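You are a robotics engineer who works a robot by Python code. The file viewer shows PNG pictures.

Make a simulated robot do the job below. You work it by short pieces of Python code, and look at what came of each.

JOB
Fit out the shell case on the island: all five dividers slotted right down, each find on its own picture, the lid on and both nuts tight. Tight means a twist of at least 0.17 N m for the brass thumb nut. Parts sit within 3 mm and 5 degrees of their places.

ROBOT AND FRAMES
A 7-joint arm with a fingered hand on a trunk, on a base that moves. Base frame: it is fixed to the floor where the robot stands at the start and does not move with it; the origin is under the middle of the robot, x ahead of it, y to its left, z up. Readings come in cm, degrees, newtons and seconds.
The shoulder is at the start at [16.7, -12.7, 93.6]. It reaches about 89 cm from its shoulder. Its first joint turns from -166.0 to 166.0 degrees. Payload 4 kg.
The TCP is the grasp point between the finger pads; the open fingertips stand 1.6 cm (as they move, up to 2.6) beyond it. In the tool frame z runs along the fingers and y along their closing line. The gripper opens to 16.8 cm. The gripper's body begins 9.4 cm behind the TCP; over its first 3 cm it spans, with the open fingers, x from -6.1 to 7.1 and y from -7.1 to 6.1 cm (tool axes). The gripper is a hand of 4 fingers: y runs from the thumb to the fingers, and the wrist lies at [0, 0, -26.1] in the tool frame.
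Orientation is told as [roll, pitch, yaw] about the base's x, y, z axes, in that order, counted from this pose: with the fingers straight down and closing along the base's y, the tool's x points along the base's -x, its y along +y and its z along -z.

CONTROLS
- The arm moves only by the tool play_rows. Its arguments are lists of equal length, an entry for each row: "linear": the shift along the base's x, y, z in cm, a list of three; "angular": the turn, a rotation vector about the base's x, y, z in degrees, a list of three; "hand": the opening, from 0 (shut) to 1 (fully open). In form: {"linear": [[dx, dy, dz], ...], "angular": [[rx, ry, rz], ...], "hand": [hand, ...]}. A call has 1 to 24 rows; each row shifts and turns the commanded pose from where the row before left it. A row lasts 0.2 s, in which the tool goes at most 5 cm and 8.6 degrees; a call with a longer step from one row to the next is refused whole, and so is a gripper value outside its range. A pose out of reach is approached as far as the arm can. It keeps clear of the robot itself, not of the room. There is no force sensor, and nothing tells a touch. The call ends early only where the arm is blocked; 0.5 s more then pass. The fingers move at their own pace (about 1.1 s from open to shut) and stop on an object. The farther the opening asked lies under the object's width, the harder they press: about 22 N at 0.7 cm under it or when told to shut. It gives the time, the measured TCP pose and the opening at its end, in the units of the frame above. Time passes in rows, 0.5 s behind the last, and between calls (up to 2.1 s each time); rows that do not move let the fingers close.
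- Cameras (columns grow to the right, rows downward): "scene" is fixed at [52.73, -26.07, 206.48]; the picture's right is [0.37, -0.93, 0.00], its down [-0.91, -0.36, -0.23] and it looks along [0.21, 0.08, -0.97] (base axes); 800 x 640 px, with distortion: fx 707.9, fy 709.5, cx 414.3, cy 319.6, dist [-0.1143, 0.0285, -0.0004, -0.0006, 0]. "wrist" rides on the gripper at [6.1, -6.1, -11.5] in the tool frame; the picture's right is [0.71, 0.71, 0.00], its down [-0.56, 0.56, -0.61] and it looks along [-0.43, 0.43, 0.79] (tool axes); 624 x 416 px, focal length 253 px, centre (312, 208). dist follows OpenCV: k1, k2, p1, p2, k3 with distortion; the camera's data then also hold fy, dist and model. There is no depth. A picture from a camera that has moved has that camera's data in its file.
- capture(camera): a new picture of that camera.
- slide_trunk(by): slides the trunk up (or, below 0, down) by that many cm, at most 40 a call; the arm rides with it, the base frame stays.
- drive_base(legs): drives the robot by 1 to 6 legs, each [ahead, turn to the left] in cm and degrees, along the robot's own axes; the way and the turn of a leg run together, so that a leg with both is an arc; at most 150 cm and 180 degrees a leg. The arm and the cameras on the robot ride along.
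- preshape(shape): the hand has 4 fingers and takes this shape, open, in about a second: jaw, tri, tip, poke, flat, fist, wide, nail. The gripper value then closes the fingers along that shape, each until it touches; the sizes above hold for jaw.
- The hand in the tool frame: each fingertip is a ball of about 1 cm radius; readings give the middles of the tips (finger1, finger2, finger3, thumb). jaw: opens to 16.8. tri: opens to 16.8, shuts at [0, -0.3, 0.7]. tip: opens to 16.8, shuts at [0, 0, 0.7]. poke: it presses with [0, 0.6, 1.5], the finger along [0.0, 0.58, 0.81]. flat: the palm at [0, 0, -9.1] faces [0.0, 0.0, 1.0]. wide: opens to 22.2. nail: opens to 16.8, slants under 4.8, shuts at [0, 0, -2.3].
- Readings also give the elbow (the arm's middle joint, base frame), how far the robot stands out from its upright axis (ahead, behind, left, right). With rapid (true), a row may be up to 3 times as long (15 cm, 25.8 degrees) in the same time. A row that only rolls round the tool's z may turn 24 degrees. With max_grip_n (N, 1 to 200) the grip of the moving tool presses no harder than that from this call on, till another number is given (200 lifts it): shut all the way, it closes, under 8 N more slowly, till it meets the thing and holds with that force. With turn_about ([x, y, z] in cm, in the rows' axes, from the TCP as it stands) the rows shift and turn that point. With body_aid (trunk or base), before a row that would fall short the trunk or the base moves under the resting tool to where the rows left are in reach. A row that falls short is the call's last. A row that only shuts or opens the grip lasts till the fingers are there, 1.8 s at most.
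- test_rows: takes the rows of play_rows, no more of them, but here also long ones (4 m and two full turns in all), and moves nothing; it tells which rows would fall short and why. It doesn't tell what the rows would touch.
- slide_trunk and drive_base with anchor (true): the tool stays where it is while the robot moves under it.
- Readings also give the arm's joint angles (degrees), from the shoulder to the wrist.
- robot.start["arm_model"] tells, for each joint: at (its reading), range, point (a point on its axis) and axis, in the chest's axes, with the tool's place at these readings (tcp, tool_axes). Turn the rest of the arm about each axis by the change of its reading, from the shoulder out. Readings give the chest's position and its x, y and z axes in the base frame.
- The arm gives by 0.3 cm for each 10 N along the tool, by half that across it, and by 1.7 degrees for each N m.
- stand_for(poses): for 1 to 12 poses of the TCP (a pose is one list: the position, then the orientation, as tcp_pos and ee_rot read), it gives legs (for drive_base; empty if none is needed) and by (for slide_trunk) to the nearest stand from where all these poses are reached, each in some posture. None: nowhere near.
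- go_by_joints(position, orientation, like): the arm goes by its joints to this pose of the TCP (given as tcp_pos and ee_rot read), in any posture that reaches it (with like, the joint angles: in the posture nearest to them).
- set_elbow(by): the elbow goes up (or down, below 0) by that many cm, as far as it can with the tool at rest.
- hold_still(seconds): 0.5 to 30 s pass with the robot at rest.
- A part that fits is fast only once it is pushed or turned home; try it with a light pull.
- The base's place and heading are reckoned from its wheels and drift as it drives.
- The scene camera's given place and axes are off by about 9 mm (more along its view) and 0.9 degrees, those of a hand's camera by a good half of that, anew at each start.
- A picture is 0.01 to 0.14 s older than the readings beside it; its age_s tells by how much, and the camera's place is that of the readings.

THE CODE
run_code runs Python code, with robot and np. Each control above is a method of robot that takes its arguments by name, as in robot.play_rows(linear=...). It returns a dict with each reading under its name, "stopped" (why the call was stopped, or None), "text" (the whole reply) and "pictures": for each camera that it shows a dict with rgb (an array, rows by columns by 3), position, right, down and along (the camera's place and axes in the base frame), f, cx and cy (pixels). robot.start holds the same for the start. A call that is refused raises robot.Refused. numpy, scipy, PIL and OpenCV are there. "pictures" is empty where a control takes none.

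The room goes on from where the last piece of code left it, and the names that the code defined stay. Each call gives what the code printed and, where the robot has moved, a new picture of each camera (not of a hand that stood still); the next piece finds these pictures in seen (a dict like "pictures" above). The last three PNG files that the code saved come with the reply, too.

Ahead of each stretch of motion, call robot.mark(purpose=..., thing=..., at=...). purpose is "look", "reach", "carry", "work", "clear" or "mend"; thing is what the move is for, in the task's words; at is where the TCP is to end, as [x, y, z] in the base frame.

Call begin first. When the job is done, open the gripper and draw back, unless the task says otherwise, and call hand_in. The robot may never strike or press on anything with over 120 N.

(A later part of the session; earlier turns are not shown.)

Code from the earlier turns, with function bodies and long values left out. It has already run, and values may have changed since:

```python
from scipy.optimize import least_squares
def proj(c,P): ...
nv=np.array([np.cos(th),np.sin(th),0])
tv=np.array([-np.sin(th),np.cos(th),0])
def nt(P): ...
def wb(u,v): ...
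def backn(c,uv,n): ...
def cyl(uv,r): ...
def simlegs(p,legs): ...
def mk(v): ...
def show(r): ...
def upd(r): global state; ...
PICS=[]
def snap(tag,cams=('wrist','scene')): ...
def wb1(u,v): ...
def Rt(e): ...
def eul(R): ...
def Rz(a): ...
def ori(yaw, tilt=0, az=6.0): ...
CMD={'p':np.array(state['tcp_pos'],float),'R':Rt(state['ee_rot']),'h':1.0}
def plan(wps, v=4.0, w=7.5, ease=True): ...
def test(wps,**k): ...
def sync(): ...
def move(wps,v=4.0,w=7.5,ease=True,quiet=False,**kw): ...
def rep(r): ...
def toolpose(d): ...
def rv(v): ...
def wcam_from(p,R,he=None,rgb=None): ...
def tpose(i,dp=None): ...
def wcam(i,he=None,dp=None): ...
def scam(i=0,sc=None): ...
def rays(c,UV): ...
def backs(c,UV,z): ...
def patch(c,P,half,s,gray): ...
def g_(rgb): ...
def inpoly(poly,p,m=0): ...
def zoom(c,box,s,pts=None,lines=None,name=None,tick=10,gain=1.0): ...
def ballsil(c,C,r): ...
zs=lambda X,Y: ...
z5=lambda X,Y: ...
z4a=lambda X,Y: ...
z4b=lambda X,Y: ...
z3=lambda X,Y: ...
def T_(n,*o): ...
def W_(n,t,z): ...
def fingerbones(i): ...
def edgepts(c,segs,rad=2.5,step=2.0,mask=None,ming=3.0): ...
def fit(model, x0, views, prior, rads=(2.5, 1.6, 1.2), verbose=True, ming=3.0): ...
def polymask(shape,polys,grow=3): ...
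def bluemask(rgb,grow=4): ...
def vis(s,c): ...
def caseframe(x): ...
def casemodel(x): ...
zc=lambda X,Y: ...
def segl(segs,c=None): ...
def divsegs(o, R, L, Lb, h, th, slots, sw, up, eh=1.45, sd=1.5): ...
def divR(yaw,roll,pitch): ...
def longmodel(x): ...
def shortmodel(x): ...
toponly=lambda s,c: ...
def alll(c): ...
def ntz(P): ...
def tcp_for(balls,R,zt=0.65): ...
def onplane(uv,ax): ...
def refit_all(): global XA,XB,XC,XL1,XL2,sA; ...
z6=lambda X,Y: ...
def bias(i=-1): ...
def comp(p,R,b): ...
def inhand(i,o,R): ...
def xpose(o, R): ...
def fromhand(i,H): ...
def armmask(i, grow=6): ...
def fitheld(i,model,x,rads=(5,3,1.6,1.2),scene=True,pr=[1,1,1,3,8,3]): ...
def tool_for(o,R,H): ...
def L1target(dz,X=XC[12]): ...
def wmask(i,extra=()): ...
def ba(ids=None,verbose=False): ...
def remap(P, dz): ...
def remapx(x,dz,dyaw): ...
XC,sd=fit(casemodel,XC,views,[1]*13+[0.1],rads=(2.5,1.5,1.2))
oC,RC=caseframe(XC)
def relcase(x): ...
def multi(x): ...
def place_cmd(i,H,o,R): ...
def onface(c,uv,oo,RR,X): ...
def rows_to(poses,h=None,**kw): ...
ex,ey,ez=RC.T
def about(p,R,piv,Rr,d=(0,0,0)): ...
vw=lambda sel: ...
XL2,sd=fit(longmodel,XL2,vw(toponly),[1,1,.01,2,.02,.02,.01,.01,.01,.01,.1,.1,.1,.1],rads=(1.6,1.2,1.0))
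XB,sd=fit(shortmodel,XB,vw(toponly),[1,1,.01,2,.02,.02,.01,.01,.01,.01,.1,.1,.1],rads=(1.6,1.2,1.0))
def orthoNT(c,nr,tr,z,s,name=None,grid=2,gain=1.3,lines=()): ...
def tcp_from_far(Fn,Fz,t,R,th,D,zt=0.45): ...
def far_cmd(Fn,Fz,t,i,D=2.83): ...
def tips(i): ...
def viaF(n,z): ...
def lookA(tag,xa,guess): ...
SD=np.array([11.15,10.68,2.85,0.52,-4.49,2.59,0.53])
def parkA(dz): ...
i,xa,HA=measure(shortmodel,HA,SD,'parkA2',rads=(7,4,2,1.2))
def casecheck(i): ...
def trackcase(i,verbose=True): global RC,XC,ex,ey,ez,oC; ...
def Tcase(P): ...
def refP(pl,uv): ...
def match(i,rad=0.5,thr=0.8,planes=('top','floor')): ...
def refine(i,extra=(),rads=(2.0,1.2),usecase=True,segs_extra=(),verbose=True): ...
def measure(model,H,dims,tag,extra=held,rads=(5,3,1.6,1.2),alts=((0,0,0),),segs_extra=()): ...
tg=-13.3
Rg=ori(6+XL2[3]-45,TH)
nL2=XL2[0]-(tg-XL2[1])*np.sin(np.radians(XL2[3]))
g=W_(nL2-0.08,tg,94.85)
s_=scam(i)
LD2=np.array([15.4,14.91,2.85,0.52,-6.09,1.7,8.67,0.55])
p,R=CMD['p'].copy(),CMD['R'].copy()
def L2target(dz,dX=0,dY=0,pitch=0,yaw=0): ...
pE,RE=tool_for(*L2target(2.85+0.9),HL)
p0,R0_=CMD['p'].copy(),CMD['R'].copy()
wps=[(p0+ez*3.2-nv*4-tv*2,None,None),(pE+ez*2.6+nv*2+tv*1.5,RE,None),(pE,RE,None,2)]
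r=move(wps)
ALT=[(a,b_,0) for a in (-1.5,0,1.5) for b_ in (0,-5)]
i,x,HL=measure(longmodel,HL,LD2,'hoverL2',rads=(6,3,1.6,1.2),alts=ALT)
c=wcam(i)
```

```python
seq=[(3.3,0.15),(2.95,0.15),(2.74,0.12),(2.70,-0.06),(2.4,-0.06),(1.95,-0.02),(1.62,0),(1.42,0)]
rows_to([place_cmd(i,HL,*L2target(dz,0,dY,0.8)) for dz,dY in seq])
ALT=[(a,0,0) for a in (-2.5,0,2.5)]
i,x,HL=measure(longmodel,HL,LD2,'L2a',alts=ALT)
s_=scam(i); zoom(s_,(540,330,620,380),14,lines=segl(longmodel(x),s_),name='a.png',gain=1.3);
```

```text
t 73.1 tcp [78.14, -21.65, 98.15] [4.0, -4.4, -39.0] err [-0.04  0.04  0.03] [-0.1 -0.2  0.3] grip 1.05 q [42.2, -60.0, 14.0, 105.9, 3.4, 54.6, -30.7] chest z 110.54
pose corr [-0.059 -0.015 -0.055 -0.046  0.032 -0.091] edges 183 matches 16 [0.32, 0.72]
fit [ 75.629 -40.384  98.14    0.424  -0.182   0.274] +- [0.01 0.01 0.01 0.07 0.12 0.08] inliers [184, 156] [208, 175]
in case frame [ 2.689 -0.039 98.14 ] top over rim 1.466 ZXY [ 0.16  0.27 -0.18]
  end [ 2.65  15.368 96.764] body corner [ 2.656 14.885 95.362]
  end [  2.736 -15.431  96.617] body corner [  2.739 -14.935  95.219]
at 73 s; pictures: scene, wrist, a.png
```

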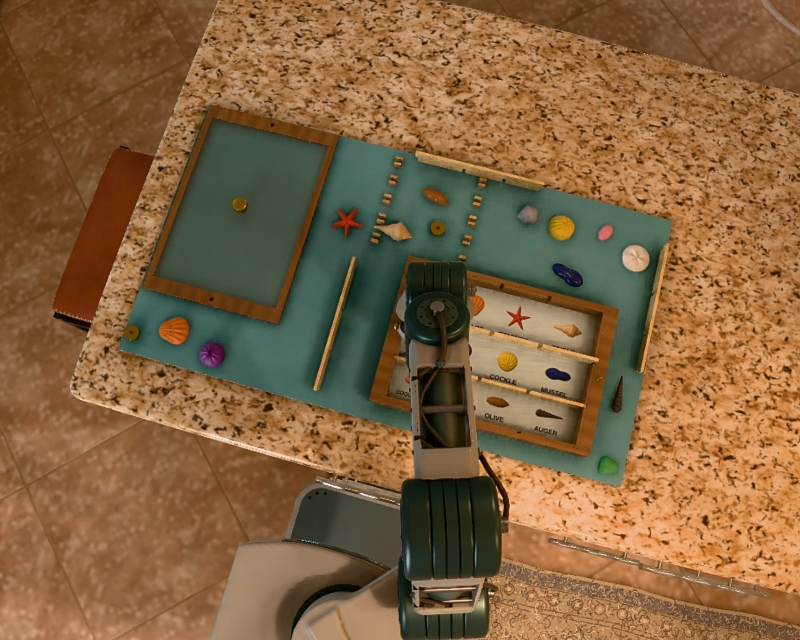

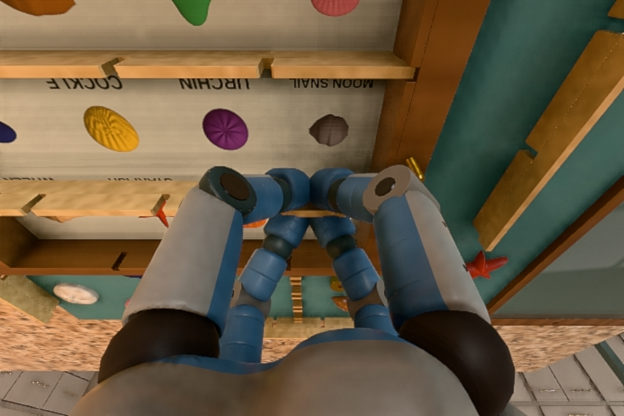

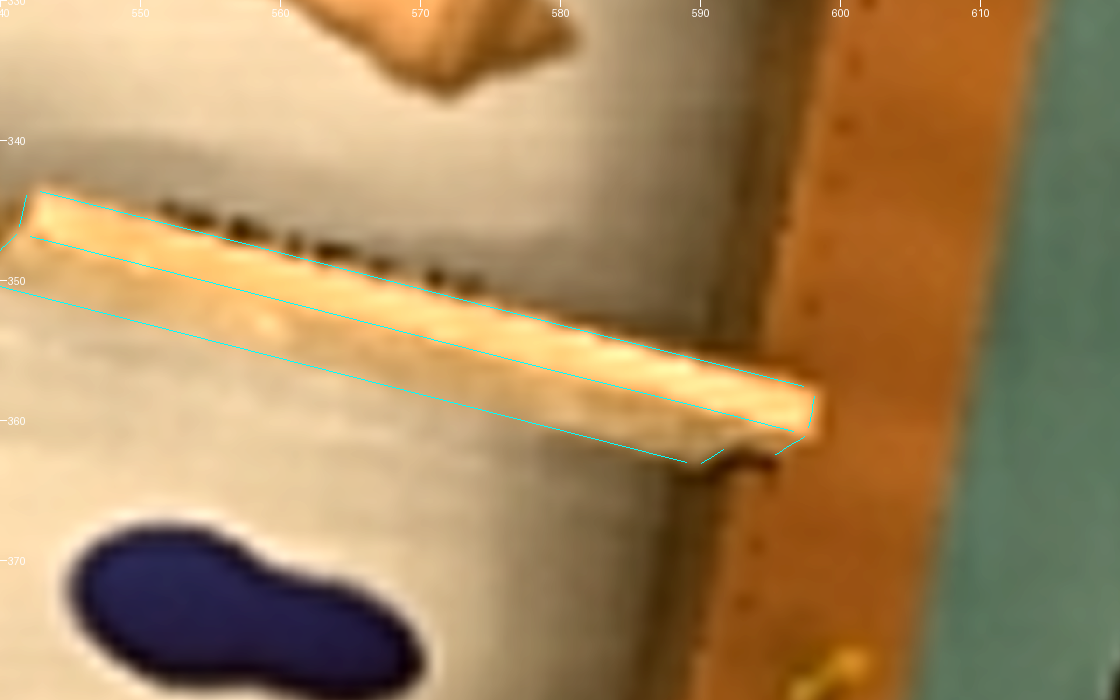

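```python
piv=oC+RC@np.array([2.62,15.2,96.7]); p,R=CMD['p'].copy(),CMD['R'].copy()
rows_to([about(p,R,piv,Rz(a),ez*c_+ex*dx) for a,dx,c_ in [(-0.12,-0.03,0),(-0.27,-0.04,0),(-0.42,-0.04,-0.03),(-0.55,-0.04,-0.08),(-0.35,-0.04,-0.22),(-0.22,-0.12,-0.38),(-0.22,-0.04,-0.5)]])
i,x,HL=measure(longmodel,HL,LD2,'L2b',alts=ALT)
s_=scam(i); zoom(s_,(540,330,620,380),14,lines=segl(longmodel(x),s_),name='a.png',gain=1.3);
```

```text
t 75.0 tcp [78.03, -21.68, 97.61] [4.0, -4.3, -39.5] err [-0.1   0.02 -0.01] [-0.1 -0.1  0. ] grip 1.04 q [42.1, -60.1, 14.4, 106.4, 3.3, 53.6, -30.1] chest z 110.54
pose corr [-0.008  0.104 -0.028 -0.003 -0.016  0.012] edges 191 matches 16 [0.31, 0.74]
fit [ 75.531 -40.348  97.53    0.155  -1.137   0.815] +- [0.01 0.01 0.01 0.07 0.11 0.08] inliers [169, 157] [211, 173]
in case frame [ 2.591 -0.002 97.53 ] top over rim 0.855 ZXY [-0.11  0.82 -1.14]
  end [ 2.649 15.417 96.3  ] body corner [ 2.676 14.947 94.893]
  end [  2.591 -15.38   95.862] body corner [  2.62  -14.87   94.469]
at 75 s; pictures: scene, wrist, a.png
```

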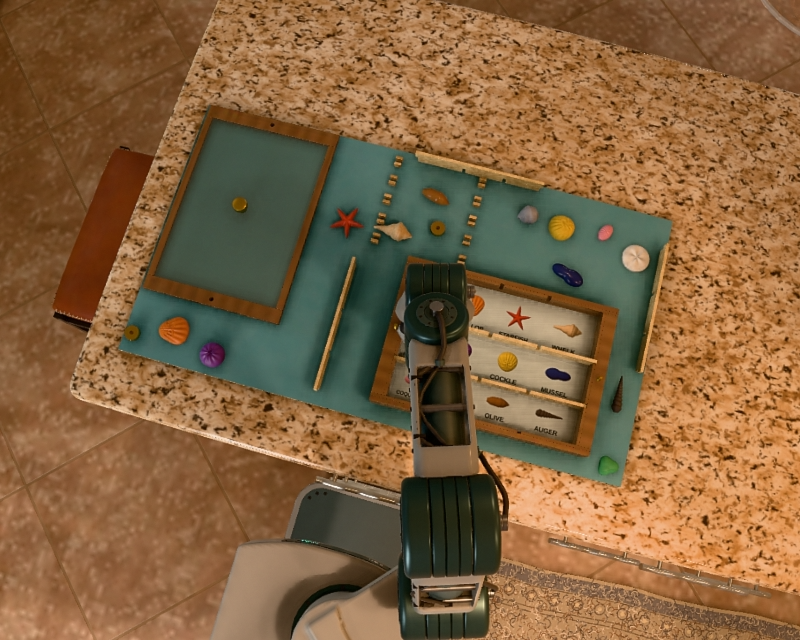

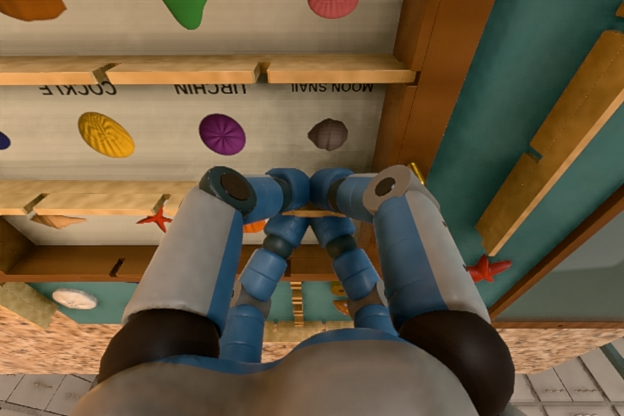

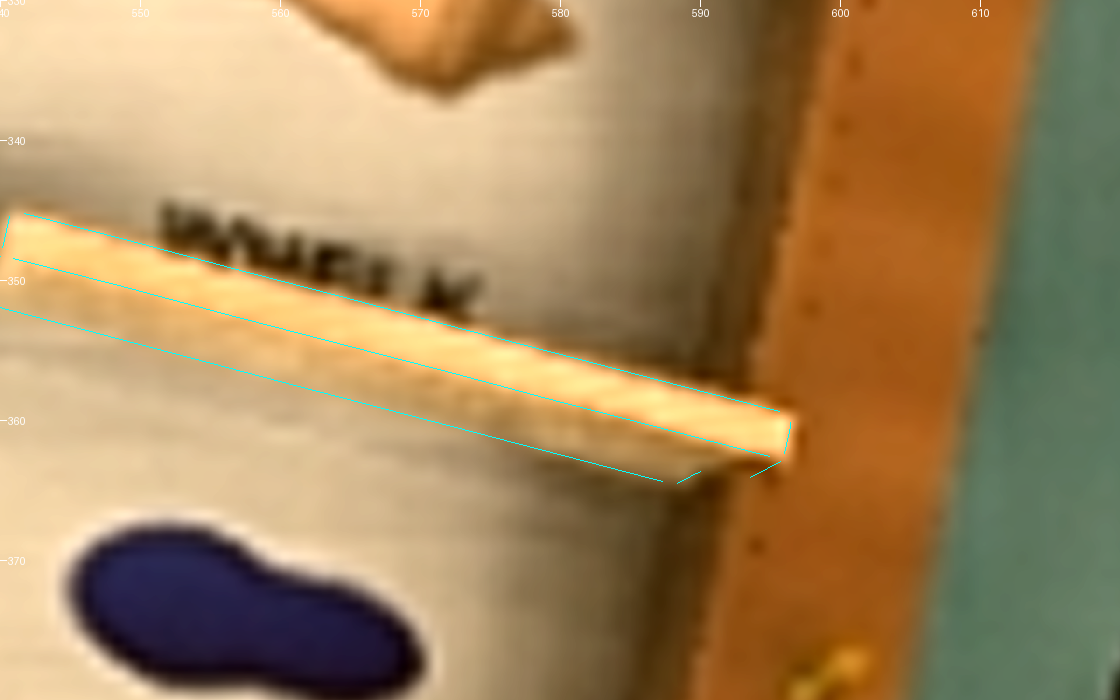

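```python
p,R=CMD['p'].copy(),CMD['R'].copy()
robot.mark(purpose='work',thing='second long divider',at=(p-ez*1.25).round(1).tolist())
rows_to([(p-ez*c_,rv(ex*a)@R) for c_,a in ((0.35,-0.15),(0.75,-0.3),(1.15,-0.45),(1.48,-0.5))])
i,x,HL=measure(longmodel,HL,LD2,'L2c',alts=ALT)
```

```text
t 76.3 tcp [78.2, -21.57, 96.37] [3.7, -4.7, -39.4] err [0.07 0.13 0.23] [-0.1 -0.1  0.1] grip 1.04 q [42.1, -60.4, 15.6, 107.7, 4.0, 51.2, -30.2] chest z 110.55
pose corr [-0.071 -0.019 -0.087  0.093 -0.039  0.005] edges 208 matches 15 [0.32, 0.65]
fit [ 75.543 -40.364  96.374   0.166  -1.528  -0.03 ] +- [0.01 0.01 0.01 0.07 0.11 0.08] inliers [194, 144] [211, 169]
in case frame [ 2.603 -0.019 96.374] top over rim -0.301 ZXY [-0.1  -0.03 -1.53]
  end [ 2.668 15.38  94.917] body corner [ 2.704 14.889 93.518]
  end [  2.616 -15.42   94.933] body corner [  2.654 -14.931  93.533]
at 76 s; pictures: scene, wrist
```

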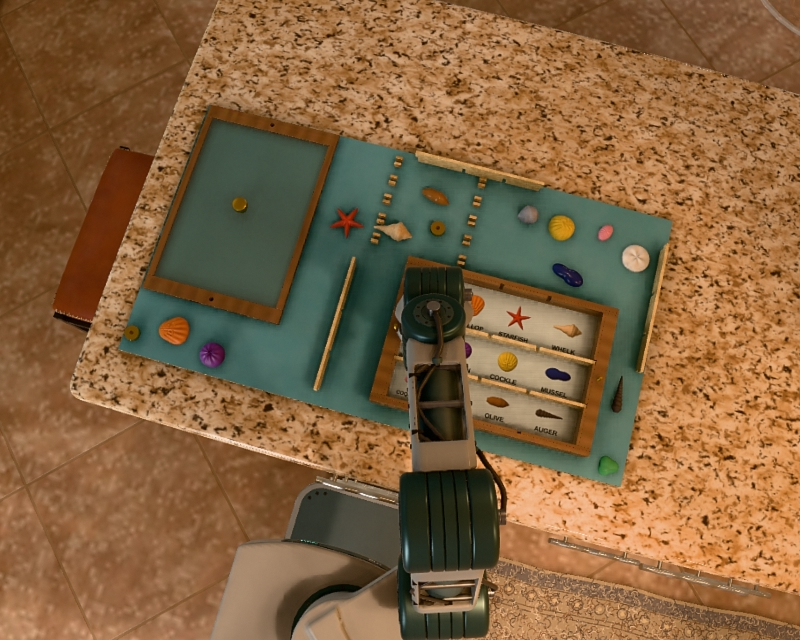

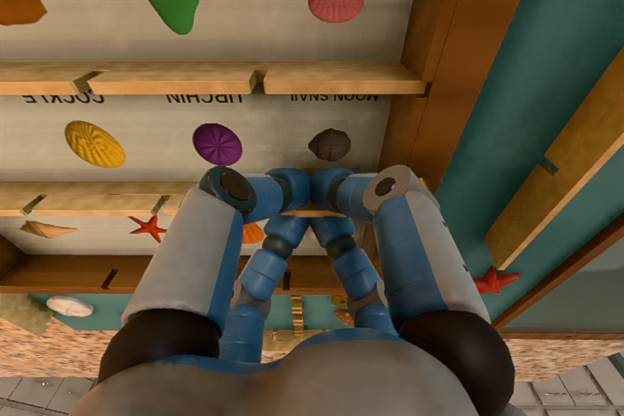

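```python
XL2_in=x.copy()
robot.mark(purpose='clear',thing='second long divider',at=(CMD['p']+ez*4).round(1).tolist())
move([(CMD['p']+ez*0.25,None,0.16)],quiet=True)
tg=-23.8; TH=19
Rg=ori(6+XB[3]-45,TH); nB=XB[0]-(tg-XB[1])*np.sin(np.radians(XB[3])); g=W_(nB,tg,94.85); print(nB)
pre=tcp_for(g+ez*3.0-nv*0.3,Rg,0.72); p0=CMD['p'].copy()
wps=[(p0+ez*1.8,None,0.16,1.8),(p0+ez*4.5+nv*1.0,None,0.18,3),(pre+ez*1.7-nv*5,ori(6+XB[3]-45,TH-1),0.2),(pre,Rg,0.2,3)]
r=test(wps+[(tcp_for(g,Rg,0.72),Rg,0.2)])
if 'every row' in r['text']:
    robot.mark(purpose='reach',thing='short divider at the back',at=tcp_for(g,Rg,0.72).round(1).tolist())
    r=move(wps); print(r['fingertips'])
    snap('preB'); i=len(PICS)-1; refine(i,usecase=False,rads=(3,2,1.2))
    xb=fitheld(i,shortmodel,np.concatenate([XB[:6],SD]),rads=(4,2,1.2),pr=[1,1,.1,3,1,.3])
    c=wcam(i); zoom(c,(0,120,450,260),3.1,lines=segl(shortmodel(xb),c)+[(ballsil(c,t,1.1),'yellow') for t in tips(i)],name='a.png',gain=1.3); print([ntz(t) for t in tips(i)])
```

```text
103.1804714068202
11 every row is in reach
fingertips at the last pose, as now bent (base frame): [[103.6, -11.6, 94.5], [106.2, -11.3, 95.4], [106.5, -14.1, 95.4], [103.8, -14.4, 94.5]]
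t 79.8 tcp [104.37, -12.77, 98.57] [13.3, -13.2, -40.3] err [-0.2   0.17  0.04] [-0.1  0.3 -0. ] grip 3.11 q [9.1, -19.4, 57.1, 37.0, 8.3, 67.3, -43.7] chest z 110.61
[[2.59, 0.0, 0.75], [0.0, 2.6, 0.7], [-2.64, 0.01, 0.69], [0.06, -2.52, 0.69]]
pose corr [ 0.021 -0.043 -0.068 -0.033  0.089  0.015] edges 0 matches 99 [0.12]
  n 171 med|e| 0.07 inl 0.96
  n 121 med|e| 0.12 inl 0.97
fit [103.255 -30.368  95.609   0.201   0.505  -0.051] +- [0.017 0.013 0.016 0.081 0.121 0.083]
[array([100.91, -21.83,  97.21]), array([104.44, -21.81,  98.4 ]), array([104.45, -25.54,  98.41]), array([100.92, -25.55,  97.22])]
at 80 s; pictures: scene, wrist, a.png
```

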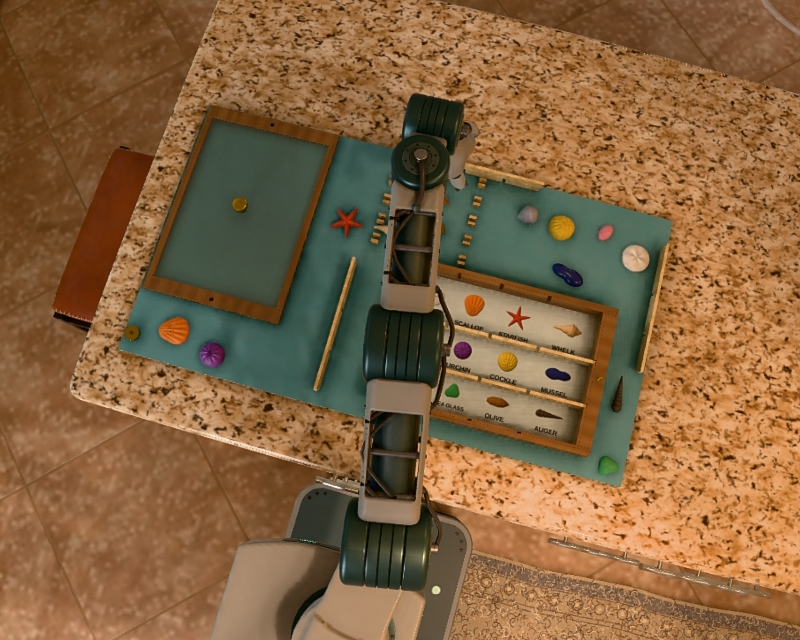

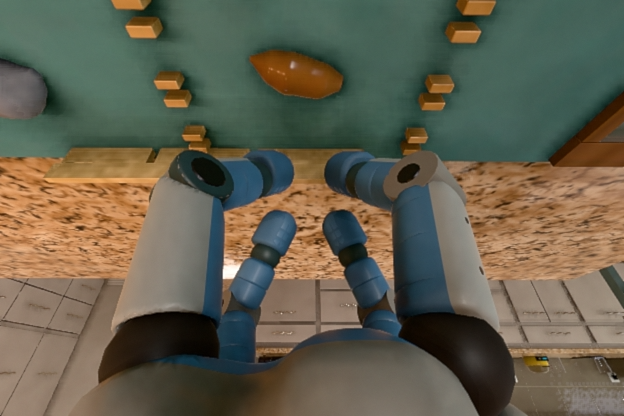

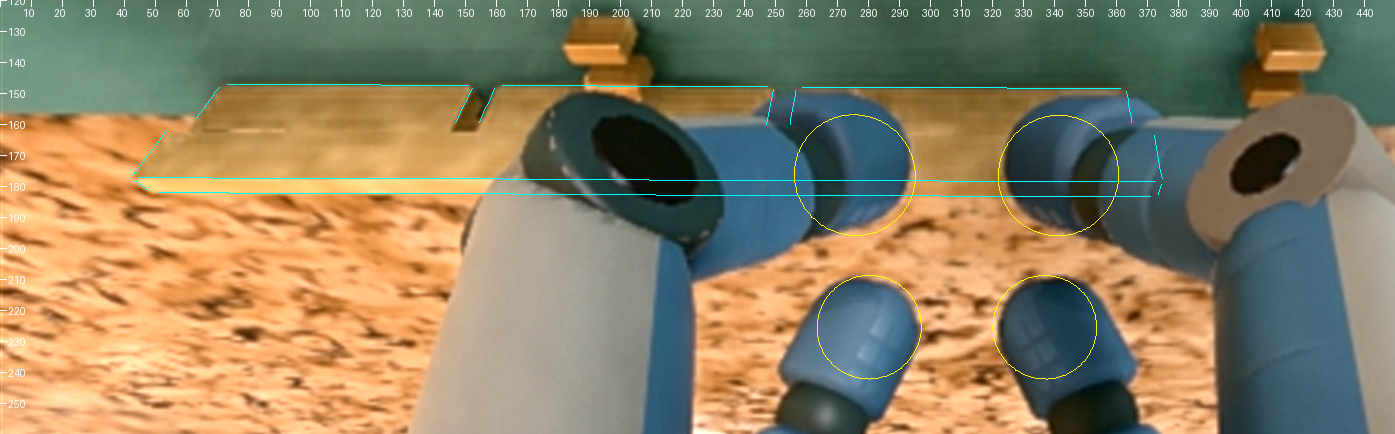

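```python
g=W_(103.19,tg,94.82); p,R=comp(tcp_for(g,Rg,0.72),Rg,bias(i))
rows_to([(p+ez*z+nv*n,R,0.2) for z,n in [(2.5,0.0),(1.7,0.03),(0.9,0),(0.3,-0.08),(0,-0.12)]])
r=move([(None,None,0.0)],max_grip_n=22); print(r['fingertips'])
snap('gripB'); i=len(PICS)-1; refine(i,usecase=False,rads=(3,2,1.2))
Hs=[inhand(i,W_(xb[0]-0.05*a,xb[1],95.63),divR(xb[3],-a,0)) for a in (2,8,14)]
def bestfit(i,model,Hs,dims,rads=(5,3,1.6,1.2)):
    best=None; views=[(wcam(i),wmask(i),vis,1),(scam(i),armmask(i),vis,0.7)]
    for H in Hs:
        x,sd=fit(model,np.concatenate([fromhand(i,H),dims]),views,[1,1,1,3,10,3]+[.0005]*len(dims),rads=rads,verbose=False)
        sc_=sum(int((abs(e)<0.4).sum()) for k,e in fit.last[0])
        if best is None or sc_>best[0]: best=(sc_,x)
    print('fit',best[1][:6].round(2),best[0],[len(e) for k,e in fit.last[0]]); x=best[1]; return x,inhand(i,W_(*x[:3]),divR(*x[3:6]))
xb,HB=bestfit(i,shortmodel,Hs,SD)
c=wcam(i); zoom(c,(0,140,450,270),3.1,lines=segl(shortmodel(xb),c),name='a.png',gain=1.3);
```

```text
t 81.1 tcp [104.92, -13.04, 95.52] [13.7, -13.5, -40.3] err [-0.05 -0.02 -0.02] [-0.2  0.3  0.1] grip 3.11 q [10.6, -20.8, 59.1, 39.5, 6.7, 62.3, -42.1] chest z 110.61
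t 82.4 tcp [104.92, -13.04, 95.5] [13.7, -13.4, -40.3] err [-0.05 -0.02 -0.04] [-0.1  0.3  0.1] grip 0.98 q [10.6, -20.8, 59.1, 39.5, 6.7, 62.3, -42.1] chest z 110.6
[[1.08, -0.03, 0.51], [0.01, 1.23, 0.69], [-1.36, 0.03, 0.51], [0.05, -1.12, 0.46]]
pose corr [-0.042  0.026  0.007  0.019 -0.021 -0.078] edges 0 matches 50 [0.14]
fit [103.36 -30.47  95.17   1.31  -2.95   0.58] 173 [117, 104]
at 82 s; pictures: scene, wrist, a.png
```

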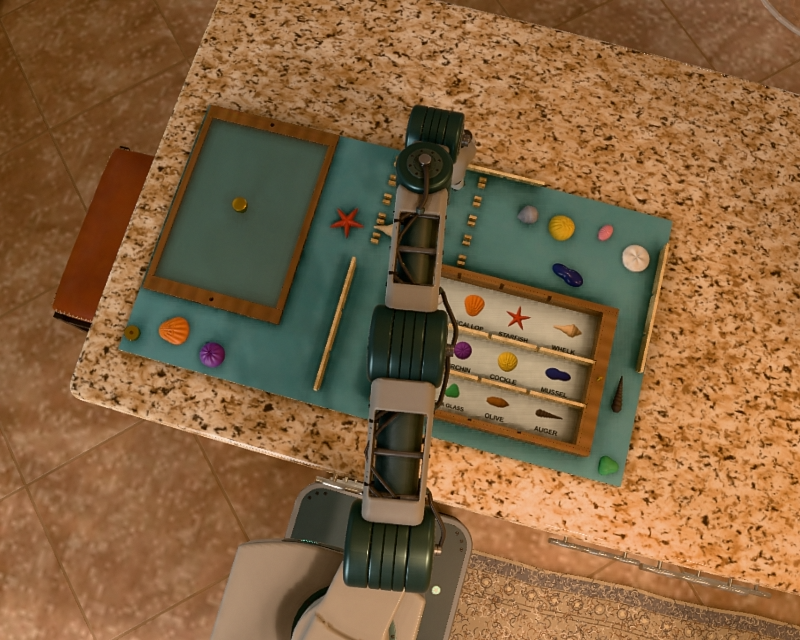

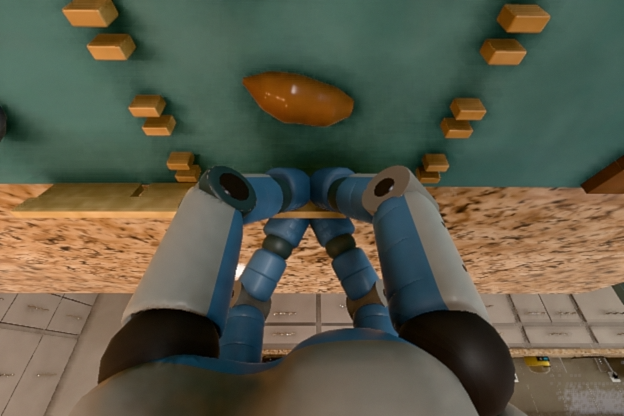

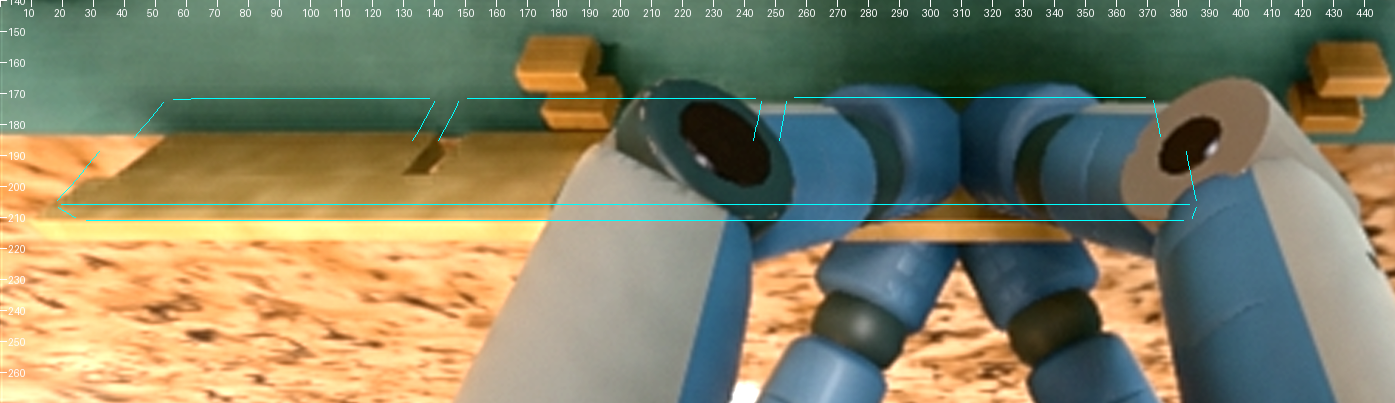

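```python
Hs=[inhand(i,W_(103.0,xb[1]+0.1,z),divR(0.3,-a,0)) for a in (12,17) for z in (95.65,95.85)]
xb,HB=bestfit(i,shortmodel,Hs,SD)
def Starget(Y,dz,dX=0,dY=0,pitch=0,yaw=0): return oC+RC@np.array([dX,Y+dY,XC[3]+dz]),RC@Rz(-90+yaw)@rv([pitch,0,0])
YB=XC[9]
pE,RE=tool_for(*Starget(YB,2.85+0.9),HB); p0,R0_=CMD['p'].copy(),CMD['R'].copy(); print(ntz(pE),eul(RE).round(1))
robot.mark(purpose='carry',thing='short divider from the back',at=(pE-ez*4).round(1).tolist())
wps=[(p0+ez*1.6-nv*0.3,None,None,1.4),(p0+ez*4.6-nv*1.6,None,None,3),(W_(96,-27.5,103.5),Rz(-14)@ori(-39,14),None),(pE+ez*3.0+nv*1.0,Rz(6)@RE,None),(pE,RE,None,2)]
r=test(wps,w=8.2)
if 'every row' in r['text'] and abs(xb[4]+15)<6:
    move(wps,w=8.2)
    ALT=[(a,b_,0) for a in (-1.5,0,1.5) for b_ in (0,-4)]
    i,x,HB=measure(shortmodel,HB,SD,'hoverB',rads=(6,3,1.6,1.2),alts=ALT)
    c=wcam(i); zoom(c,(0,0,560,300),2.5,lines=segl(shortmodel(x),c)+[(l,'red') for l in segl(casemodel(XC),c)],name='a.png',gain=1.3,tick=50);
```

```text
fit [103.08 -30.41  95.75   1.59 -15.58   0.78] 257 [160, 117]
[ 79.4  -38.63 100.06] [   1.7   -3.3 -129.8]
16 every row is in reach
fingertips at the last pose, as now bent (base frame): [[83.7, -29.2, 99.5], [83.9, -30.8, 99.5], [82.2, -31.0, 99.6], [82.1, -29.4, 99.5]]
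t 86.1 tcp [83.09, -30.14, 99.86] [1.5, -3.4, -129.7] err [ 0.08 -0.02 -0.2 ] [0.  0.2 0.1] grip 0.97 q [41.8, -48.2, 24.9, 86.0, 10.1, 70.5, 42.0] chest z 110.65
pose corr [-0.075  0.122  0.091  0.013  0.016 -0.079] edges 232 matches 68 [0.42, 0.22]
fit [ 72.971 -38.48  100.449 -89.195  -2.059   0.631] +- [0.04 0.06 0.07 0.18 0.19 0.22] inliers [136] [155]
in case frame [  0.04    1.877 100.449] top over rim 3.774 ZXY [-89.46   0.63  -2.06]
  end [11.205  1.93  99.122] body corner [10.751  1.876 97.718]
  end [-11.092   1.72   98.877] body corner [-10.607   1.674  97.483]
at 86 s; pictures: scene, wrist, a.png
```

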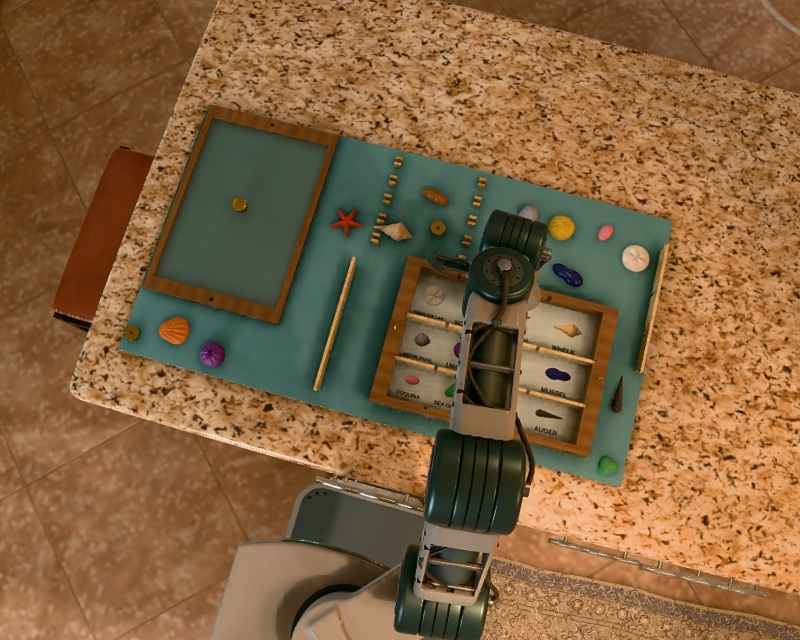

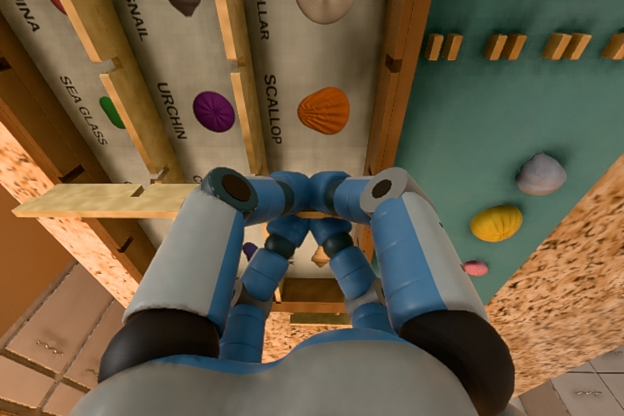

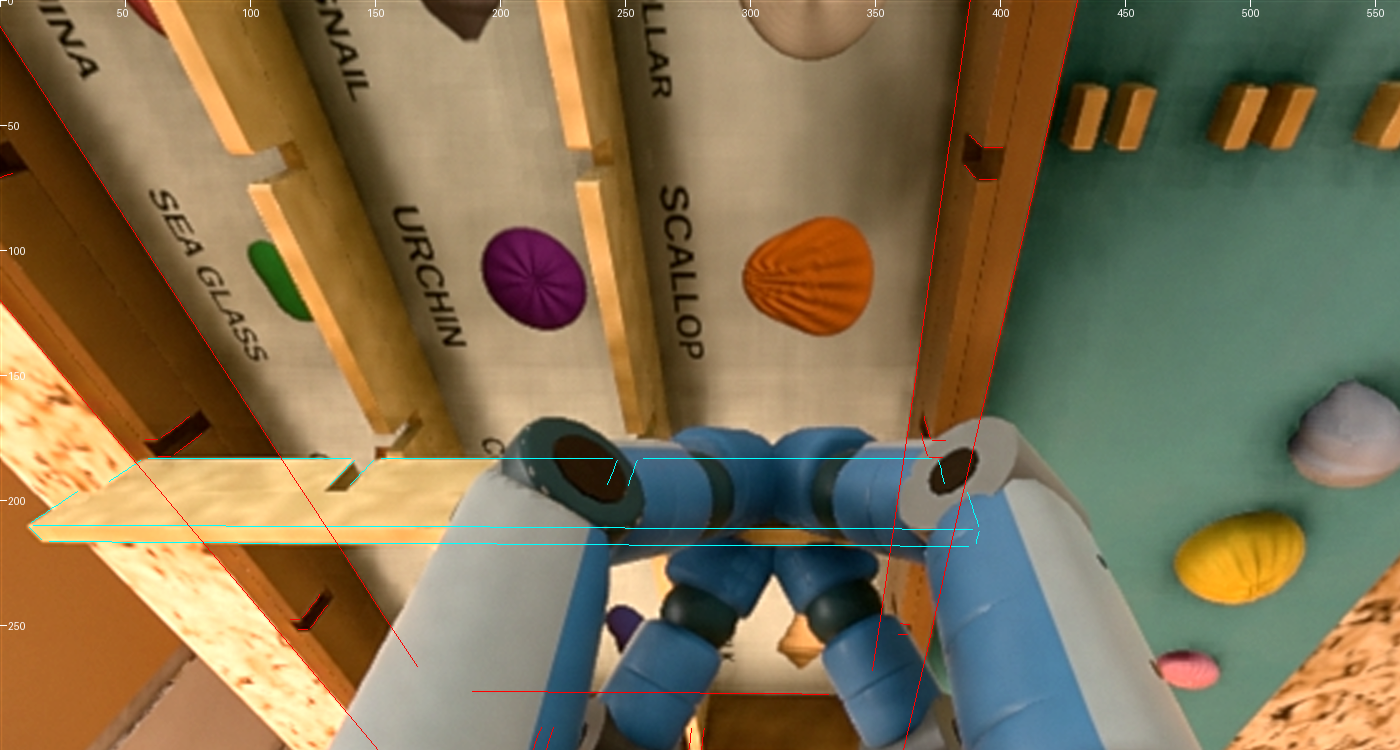

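```python
print('in hand',[ (H[1].T@(-H[0])).round(2) for H in (HB,HL,HA)])
seq=[(3.3,0.12),(2.92,0.12),(2.78,0.08),(2.72,-0.05),(2.4,-0.03),(1.95,0),(1.62,0),(1.40,0)]
rows_to([place_cmd(i,HB,*Starget(YB,dz,dX,0,0.8)) for dz,dX in seq])
ALT=[(a,0,0) for a in (-3,0,3)]
i,x,HB=measure(shortmodel,HB,SD,'Ba',alts=ALT)
c=wcam(i); zoom(c,(0,130,280,260),5,lines=segl(shortmodel(x),c)+[(l,'red') for l in segl(casemodel(XC),c)],name='a.png',gain=1.3);
```

```text
in hand [array([ 0.13,  6.46, -0.57]), array([-0.14, 10.69, -0.11]), array([-0.05,  5.01, -0.34])]
t 88.0 tcp [83.11, -30.41, 97.65] [0.2, -1.6, -130.1] err [ 0.12 -0.07 -0.05] [ 0.2 -0.   0.2] grip 0.92 q [43.6, -47.5, 26.3, 88.3, 3.0, 66.4, 46.6] chest z 110.66
pose corr [-0.035  0.09   0.024 -0.011 -0.003 -0.005] edges 185 matches 43 [0.29, 0.19]
fit [ 72.865 -38.883  98.076 -90.27    0.311  -0.612] +- [0.05 0.06 0.07 0.17 0.19 0.24] inliers [120] [148]
in case frame [-0.068  1.475 98.076] top over rim 1.401 ZXY [-90.53  -0.61   0.31]
  end [11.065  1.379 96.507] body corner [10.58   1.391 95.112]
  end [-11.233   1.587  96.746] body corner [-10.778   1.59   95.341]
at 88 s; pictures: scene, wrist, a.png
```

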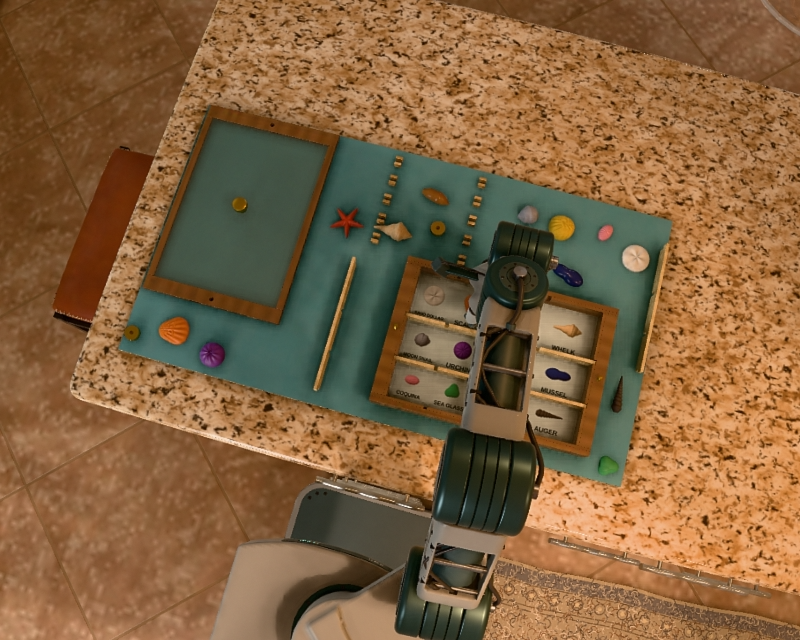

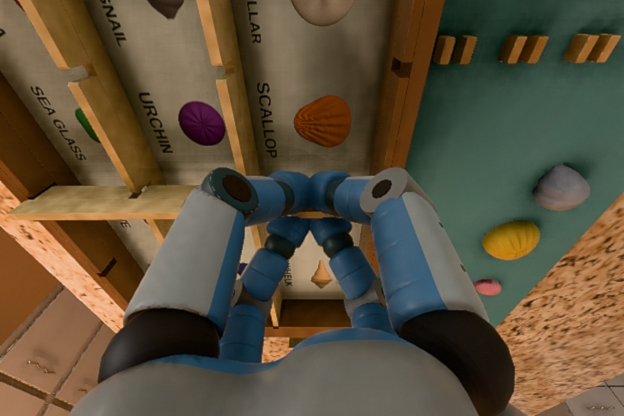

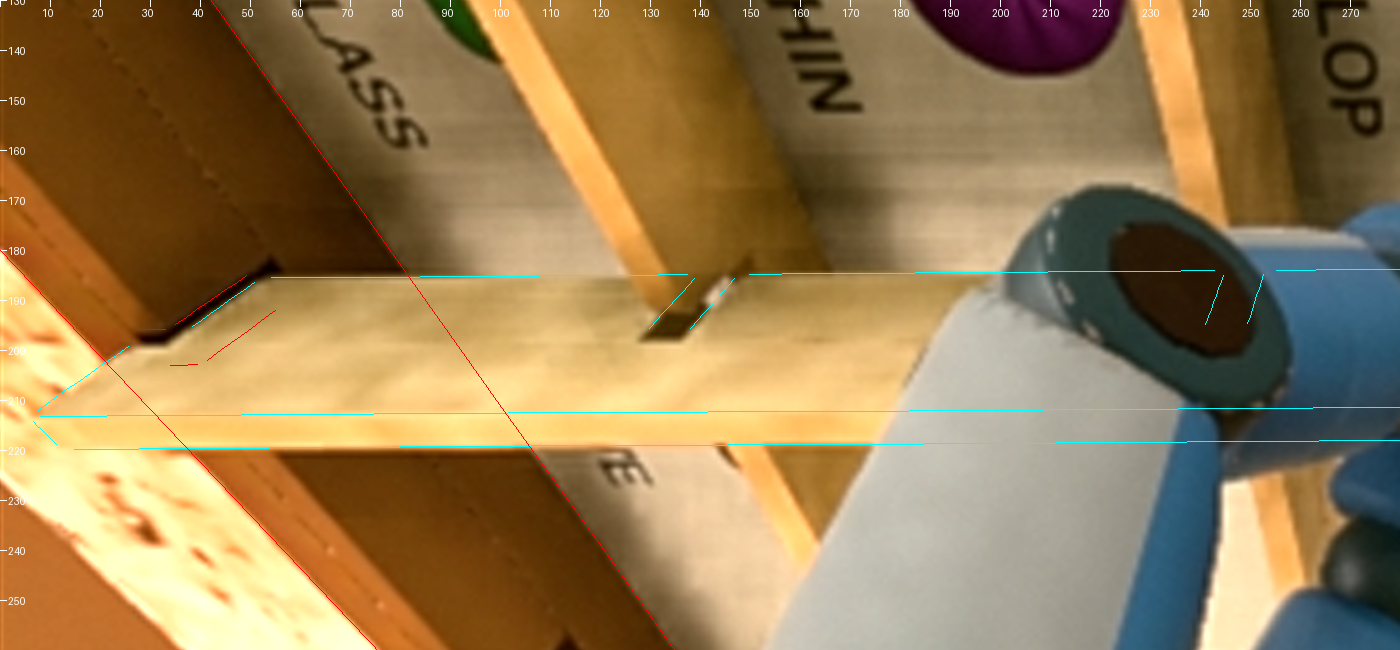

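```python
def fitx(model,x0,views,prior,extra,rads=(2.5,1.6,1.2)):
    x=np.array(x0,float); x00=x.copy(); prior=np.array(prior,float)
    for rad in rads:
        segs=model(x); obs=[]
        for c,m,sel,wt in views:
            e=edgepts(c,[s if sel(s,c) else None for s in segs],rad,mask=m)
            if e: obs.append((c,np.array([o[0] for o in e]),np.array([o[1] for o in e]),np.array([o[2] for o in e]),np.array([o[3] for o in e]),wt))
        def res(x):
            segs=model(x); A=np.array([s[0] for s in segs]); B=np.array([s[1] for s in segs]); out=[]
            for c,k,f,uv,n_,wt in obs:
                e=((proj(c,A[k]+(B[k]-A[k])*f[:,None])-uv)*n_).sum(1)/0.3; out.append(wt*e/(1+e*e/2)**0.4)
            return np.concatenate(out+[(x-x00)/prior,extra(x)])
        s=least_squares(res,x,x_scale=0.05); x=s.x
    return x,s.cost
def endpts(x,Z=-1.40):
    o=RC.T@(W_(*x[:3])-oC); R=RC.T@divR(*x[3:6]); return o+R@np.array([0,x[6],Z]),o+R@np.array([0,-x[6],Z]),o+R@np.array([0,0,-2.0])
def conB(i,x,znear=None,zfar=None,zfar_sd=0.1):
    def extra(y):
        f,n_,m=endpts(y); r=[m[0]/0.03]
        if znear is not None: r.append((n_[2]-znear)/0.015)
        if zfar is not None: r.append((f[2]-zfar)/zfar_sd)
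        return np.array(r)
    y,cost=fitx(shortmodel,x,[(wcam(i),wmask(i),vis,0.6),(scam(i),armmask(i),vis,0.5)],[1,1,1,3,8,3]+[.0005]*7,extra); print('cost',round(cost,1)); relcase(y); return y
y=conB(i,x,XC[3])
y=conB(i,x,XC[3],XC[3]+0.15,0.05)
```

```text
cost 23.9
in case frame [-0.063  1.581 98.224] top over rim 1.549 ZXY [-89.64   0.69   0.25]
  end [11.103  1.657 96.907] body corner [10.65   1.66  95.502]
  end [-11.195   1.517  96.64 ] body corner [-10.708   1.526  95.246]
cost 24.3
in case frame [-0.066  1.535 98.164] top over rim 1.489 ZXY [-89.9    0.36   0.32]
  end [11.092  1.563 96.783] body corner [10.631  1.57  95.38 ]
  end [-11.207   1.522  96.644] body corner [-10.728   1.531  95.247]
at 88 s; pictures: none, as the robot has not moved
```

```python
HB=inhand(i,W_(*y[:3]),divR(*y[3:6]))
piv=oC+RC@np.array([11,YB,96.7]); p,R=CMD['p'].copy(),CMD['R'].copy()
rows_to([about(p,R,piv,Rz(a),ez*c_+ey*dy+ex*0.03) for a,dy,c_ in [(-0.05,0.07,0),(-0.15,0.13,0),(-0.35,0.14,-0.03),(-0.5,0.14,-0.1),(-0.25,0.19,-0.25),(-0.1,0.08,-0.42),(-0.12,0.13,-0.6)]])
i,x,HB=measure(shortmodel,HB,SD,'Bb',alts=ALT); y=conB(i,x)
c=wcam(i); zoom(c,(0,130,280,260),5,lines=segl(shortmodel(y),c)+[(l,'red') for l in segl(casemodel(XC),c)],name='a.png',gain=1.3);
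```

```text
t 89.7 tcp [83.12, -30.1, 97.6] [0.4, -1.6, -130.3] err [0.11 0.1  0.5 ] [ 0.  -0.2  0.1] grip 0.92 q [43.4, -47.6, 26.5, 88.6, 3.4, 65.8, 46.8] chest z 110.52
pose corr [-0.056  0.022 -0.026 -0.028 -0.003  0.006] edges 183 matches 38 [0.4, 0.2]
fit [ 72.804 -38.599  97.717 -88.652  -0.493   3.757] +- [0.07 0.1  0.12 0.28 0.32 0.36] inliers [112] [137]
in case frame [-0.128  1.76  97.717] top over rim 1.042 ZXY [-88.92   3.76  -0.49]
  end [11.091  1.959 97.001] body corner [10.714  1.94  95.573]
  end [-11.157   1.538  95.539] body corner [-10.596   1.537  94.173]
cost 15.0
in case frame [-0.131  1.758 97.716] top over rim 1.041 ZXY [-88.91   3.77  -0.49]
  end [11.088  1.959 97.001] body corner [10.711  1.94  95.573]
  end [-11.16    1.536  95.537] body corner [-10.599   1.535  94.17 ]
at 90 s; pictures: scene, wrist, a.png
```

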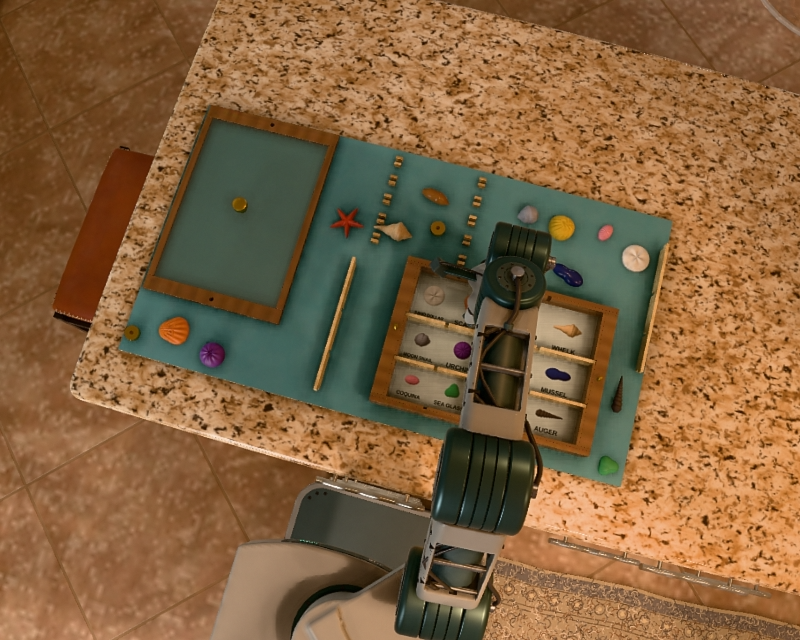

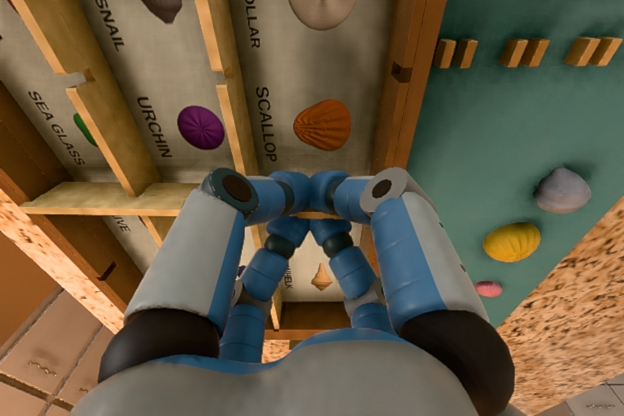

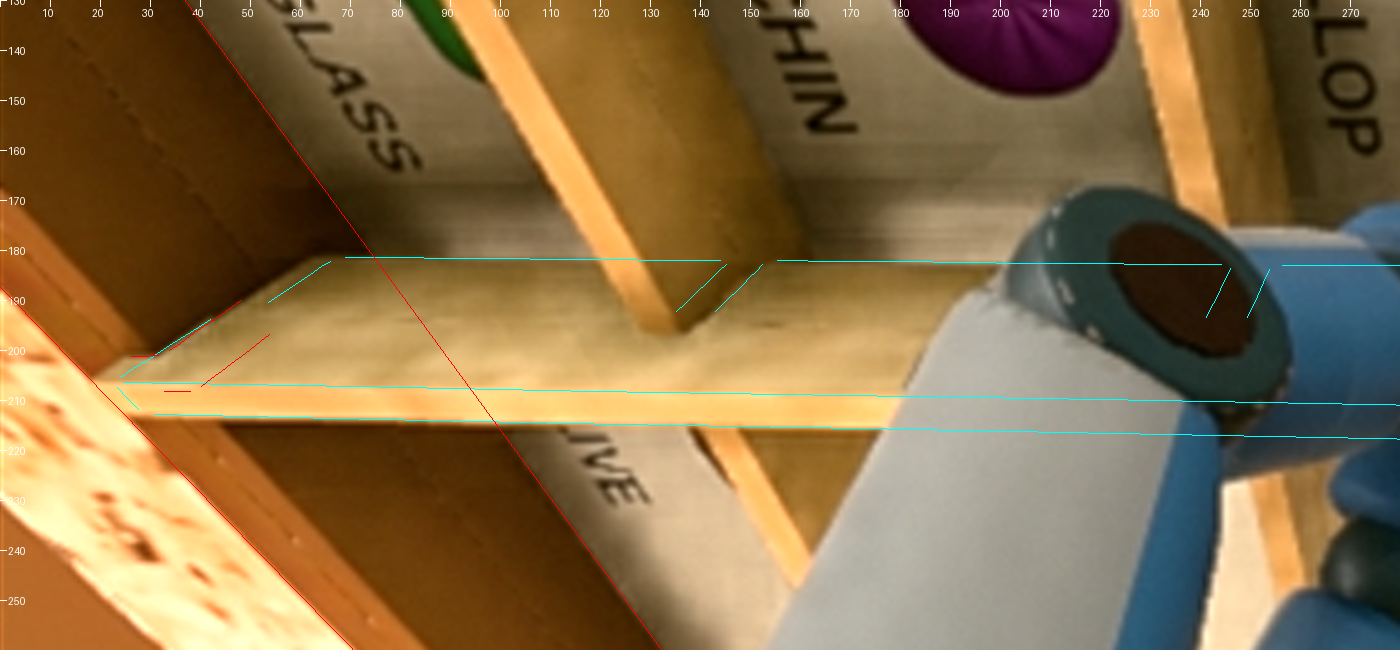

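```python
def conB2(i,x,Y,zfar=None,Xs=0.05):
    def extra(y):
        f,n_,m=endpts(y); r=[m[0]/Xs,(n_[1]-Y)/0.02]
        if zfar is not None: r.append((f[2]-zfar)/0.02)
        return np.array(r)
    sel=lambda s,c:s[2] in('top','bot','end') and vis(s,c)
    y,cost=fitx(shortmodel,x,[(wcam(i),wmask(i),sel,0.6)],[1,1,1,3,8,3]+[.0005]*7,extra,rads=(5,2.5,1.2)); print('cost',round(cost,1)); relcase(y); return y
y=conB2(i,y,YB,XC[3])
p_,R_=tpose(i); print('tool in case frame',(RC.T@(p_-oC)).round(2),'TCP in divider frame',(divR(*y[3:6]).T@(p_-W_(*y[:3]))).round(2))
for k in (i-2,i-1): p_,R_=tpose(k); print((RC.T@(p_-oC)).round(2))
c=wcam(i); zoom(c,(0,130,400,260),3.5,lines=segl(shortmodel(y),c)+[(l,'red') for l in segl(casemodel(XC),c)],name='a.png',gain=1.3);
```

```text
cost 10.1
in case frame [-0.113  1.71  97.644] top over rim 0.969 ZXY [-90.12   2.21  -0.88]
  end [11.085  1.664 96.626] body corner [10.669  1.643 95.209]
  end [-11.199   1.711  95.764] body corner [-10.675   1.689  94.384]
tool in case frame [ 6.53  1.7  97.5 ] TCP in divider frame [-0.01  6.64 -0.4 ]
[ 6.51  1.79 99.96]
[ 6.53  1.53 97.73]
at 90 s; pictures: a.png
```

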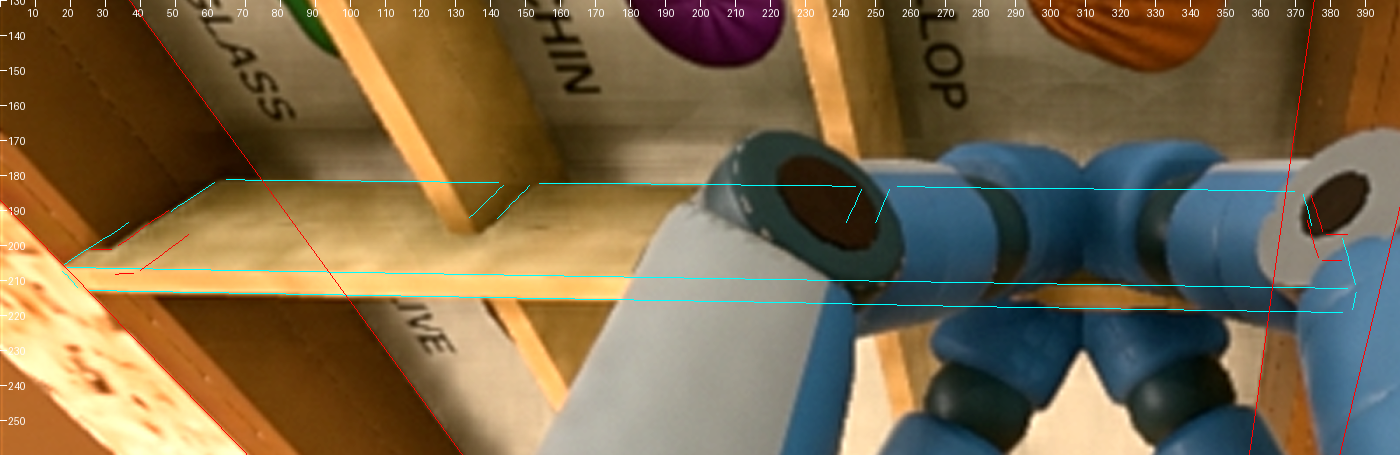

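```python
piv=oC+RC@np.array([-11,YB,96.0]); p,R=CMD['p'].copy(),CMD['R'].copy()
rows_to([about(p,R,piv,Rz(np.degrees(dy/22)),ez*c_) for dy,c_ in [(0.03,0.22),(0.10,0.22),(0.18,0.2),(0.06,0.2),(-0.06,0.18),(-0.16,0.16),(-0.04,0.1),(0.02,0.0)]])
i,x,HB=measure(shortmodel,inhand(i,W_(*y[:3]),divR(*y[3:6])),SD,'Bc',alts=ALT); y=conB2(i,x,YB)
p_,R_=tpose(i); print('tool in case frame',(RC.T@(p_-oC)).round(2),'TCP in divider frame',(divR(*y[3:6]).T@(p_-W_(*y[:3]))).round(2))
c=wcam(i); zoom(c,(0,130,400,260),3.5,lines=segl(shortmodel(y),c)+[(l,'red') for l in segl(casemodel(XC),c)],name='a.png',gain=1.3);
```

```text
t 91.7 tcp [82.94, -29.99, 97.06] [0.3, -1.8, -130.3] err [-0.06  0.19 -0.04] [-0.  0.  0.] grip 0.92 q [43.4, -47.7, 26.6, 89.2, 3.3, 65.2, 47.1] chest z 110.48
pose corr [ 0.038  0.018 -0.011  0.008 -0.08  -0.107] edges 179 matches 32 [0.39, 0.22]
fit [ 72.908 -38.642  97.322 -89.958  -0.331   0.235] +- [0.04 0.06 0.07 0.18 0.17 0.23] inliers [126] [138]
in case frame [-0.025  1.716 97.322] top over rim 0.647 ZXY [-90.22   0.23  -0.33]
  end [11.131  1.664 95.917] body corner [10.667  1.658 94.515]
  end [-11.168   1.75   95.826] body corner [-10.693   1.74   94.428]
cost 7.5
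in case frame [-0.084  1.871 97.499] top over rim 0.825 ZXY [-89.25   1.35  -0.68]
  end [11.096  1.999 96.313] body corner [10.66   1.976 94.903]
  end [-11.196   1.709  95.787] body corner [-10.693   1.698  94.398]
tool in case frame [ 6.49  1.76 97.05] TCP in divider frame [ 0.18  6.56 -0.6 ]
at 92 s; pictures: scene, wrist, a.png
```

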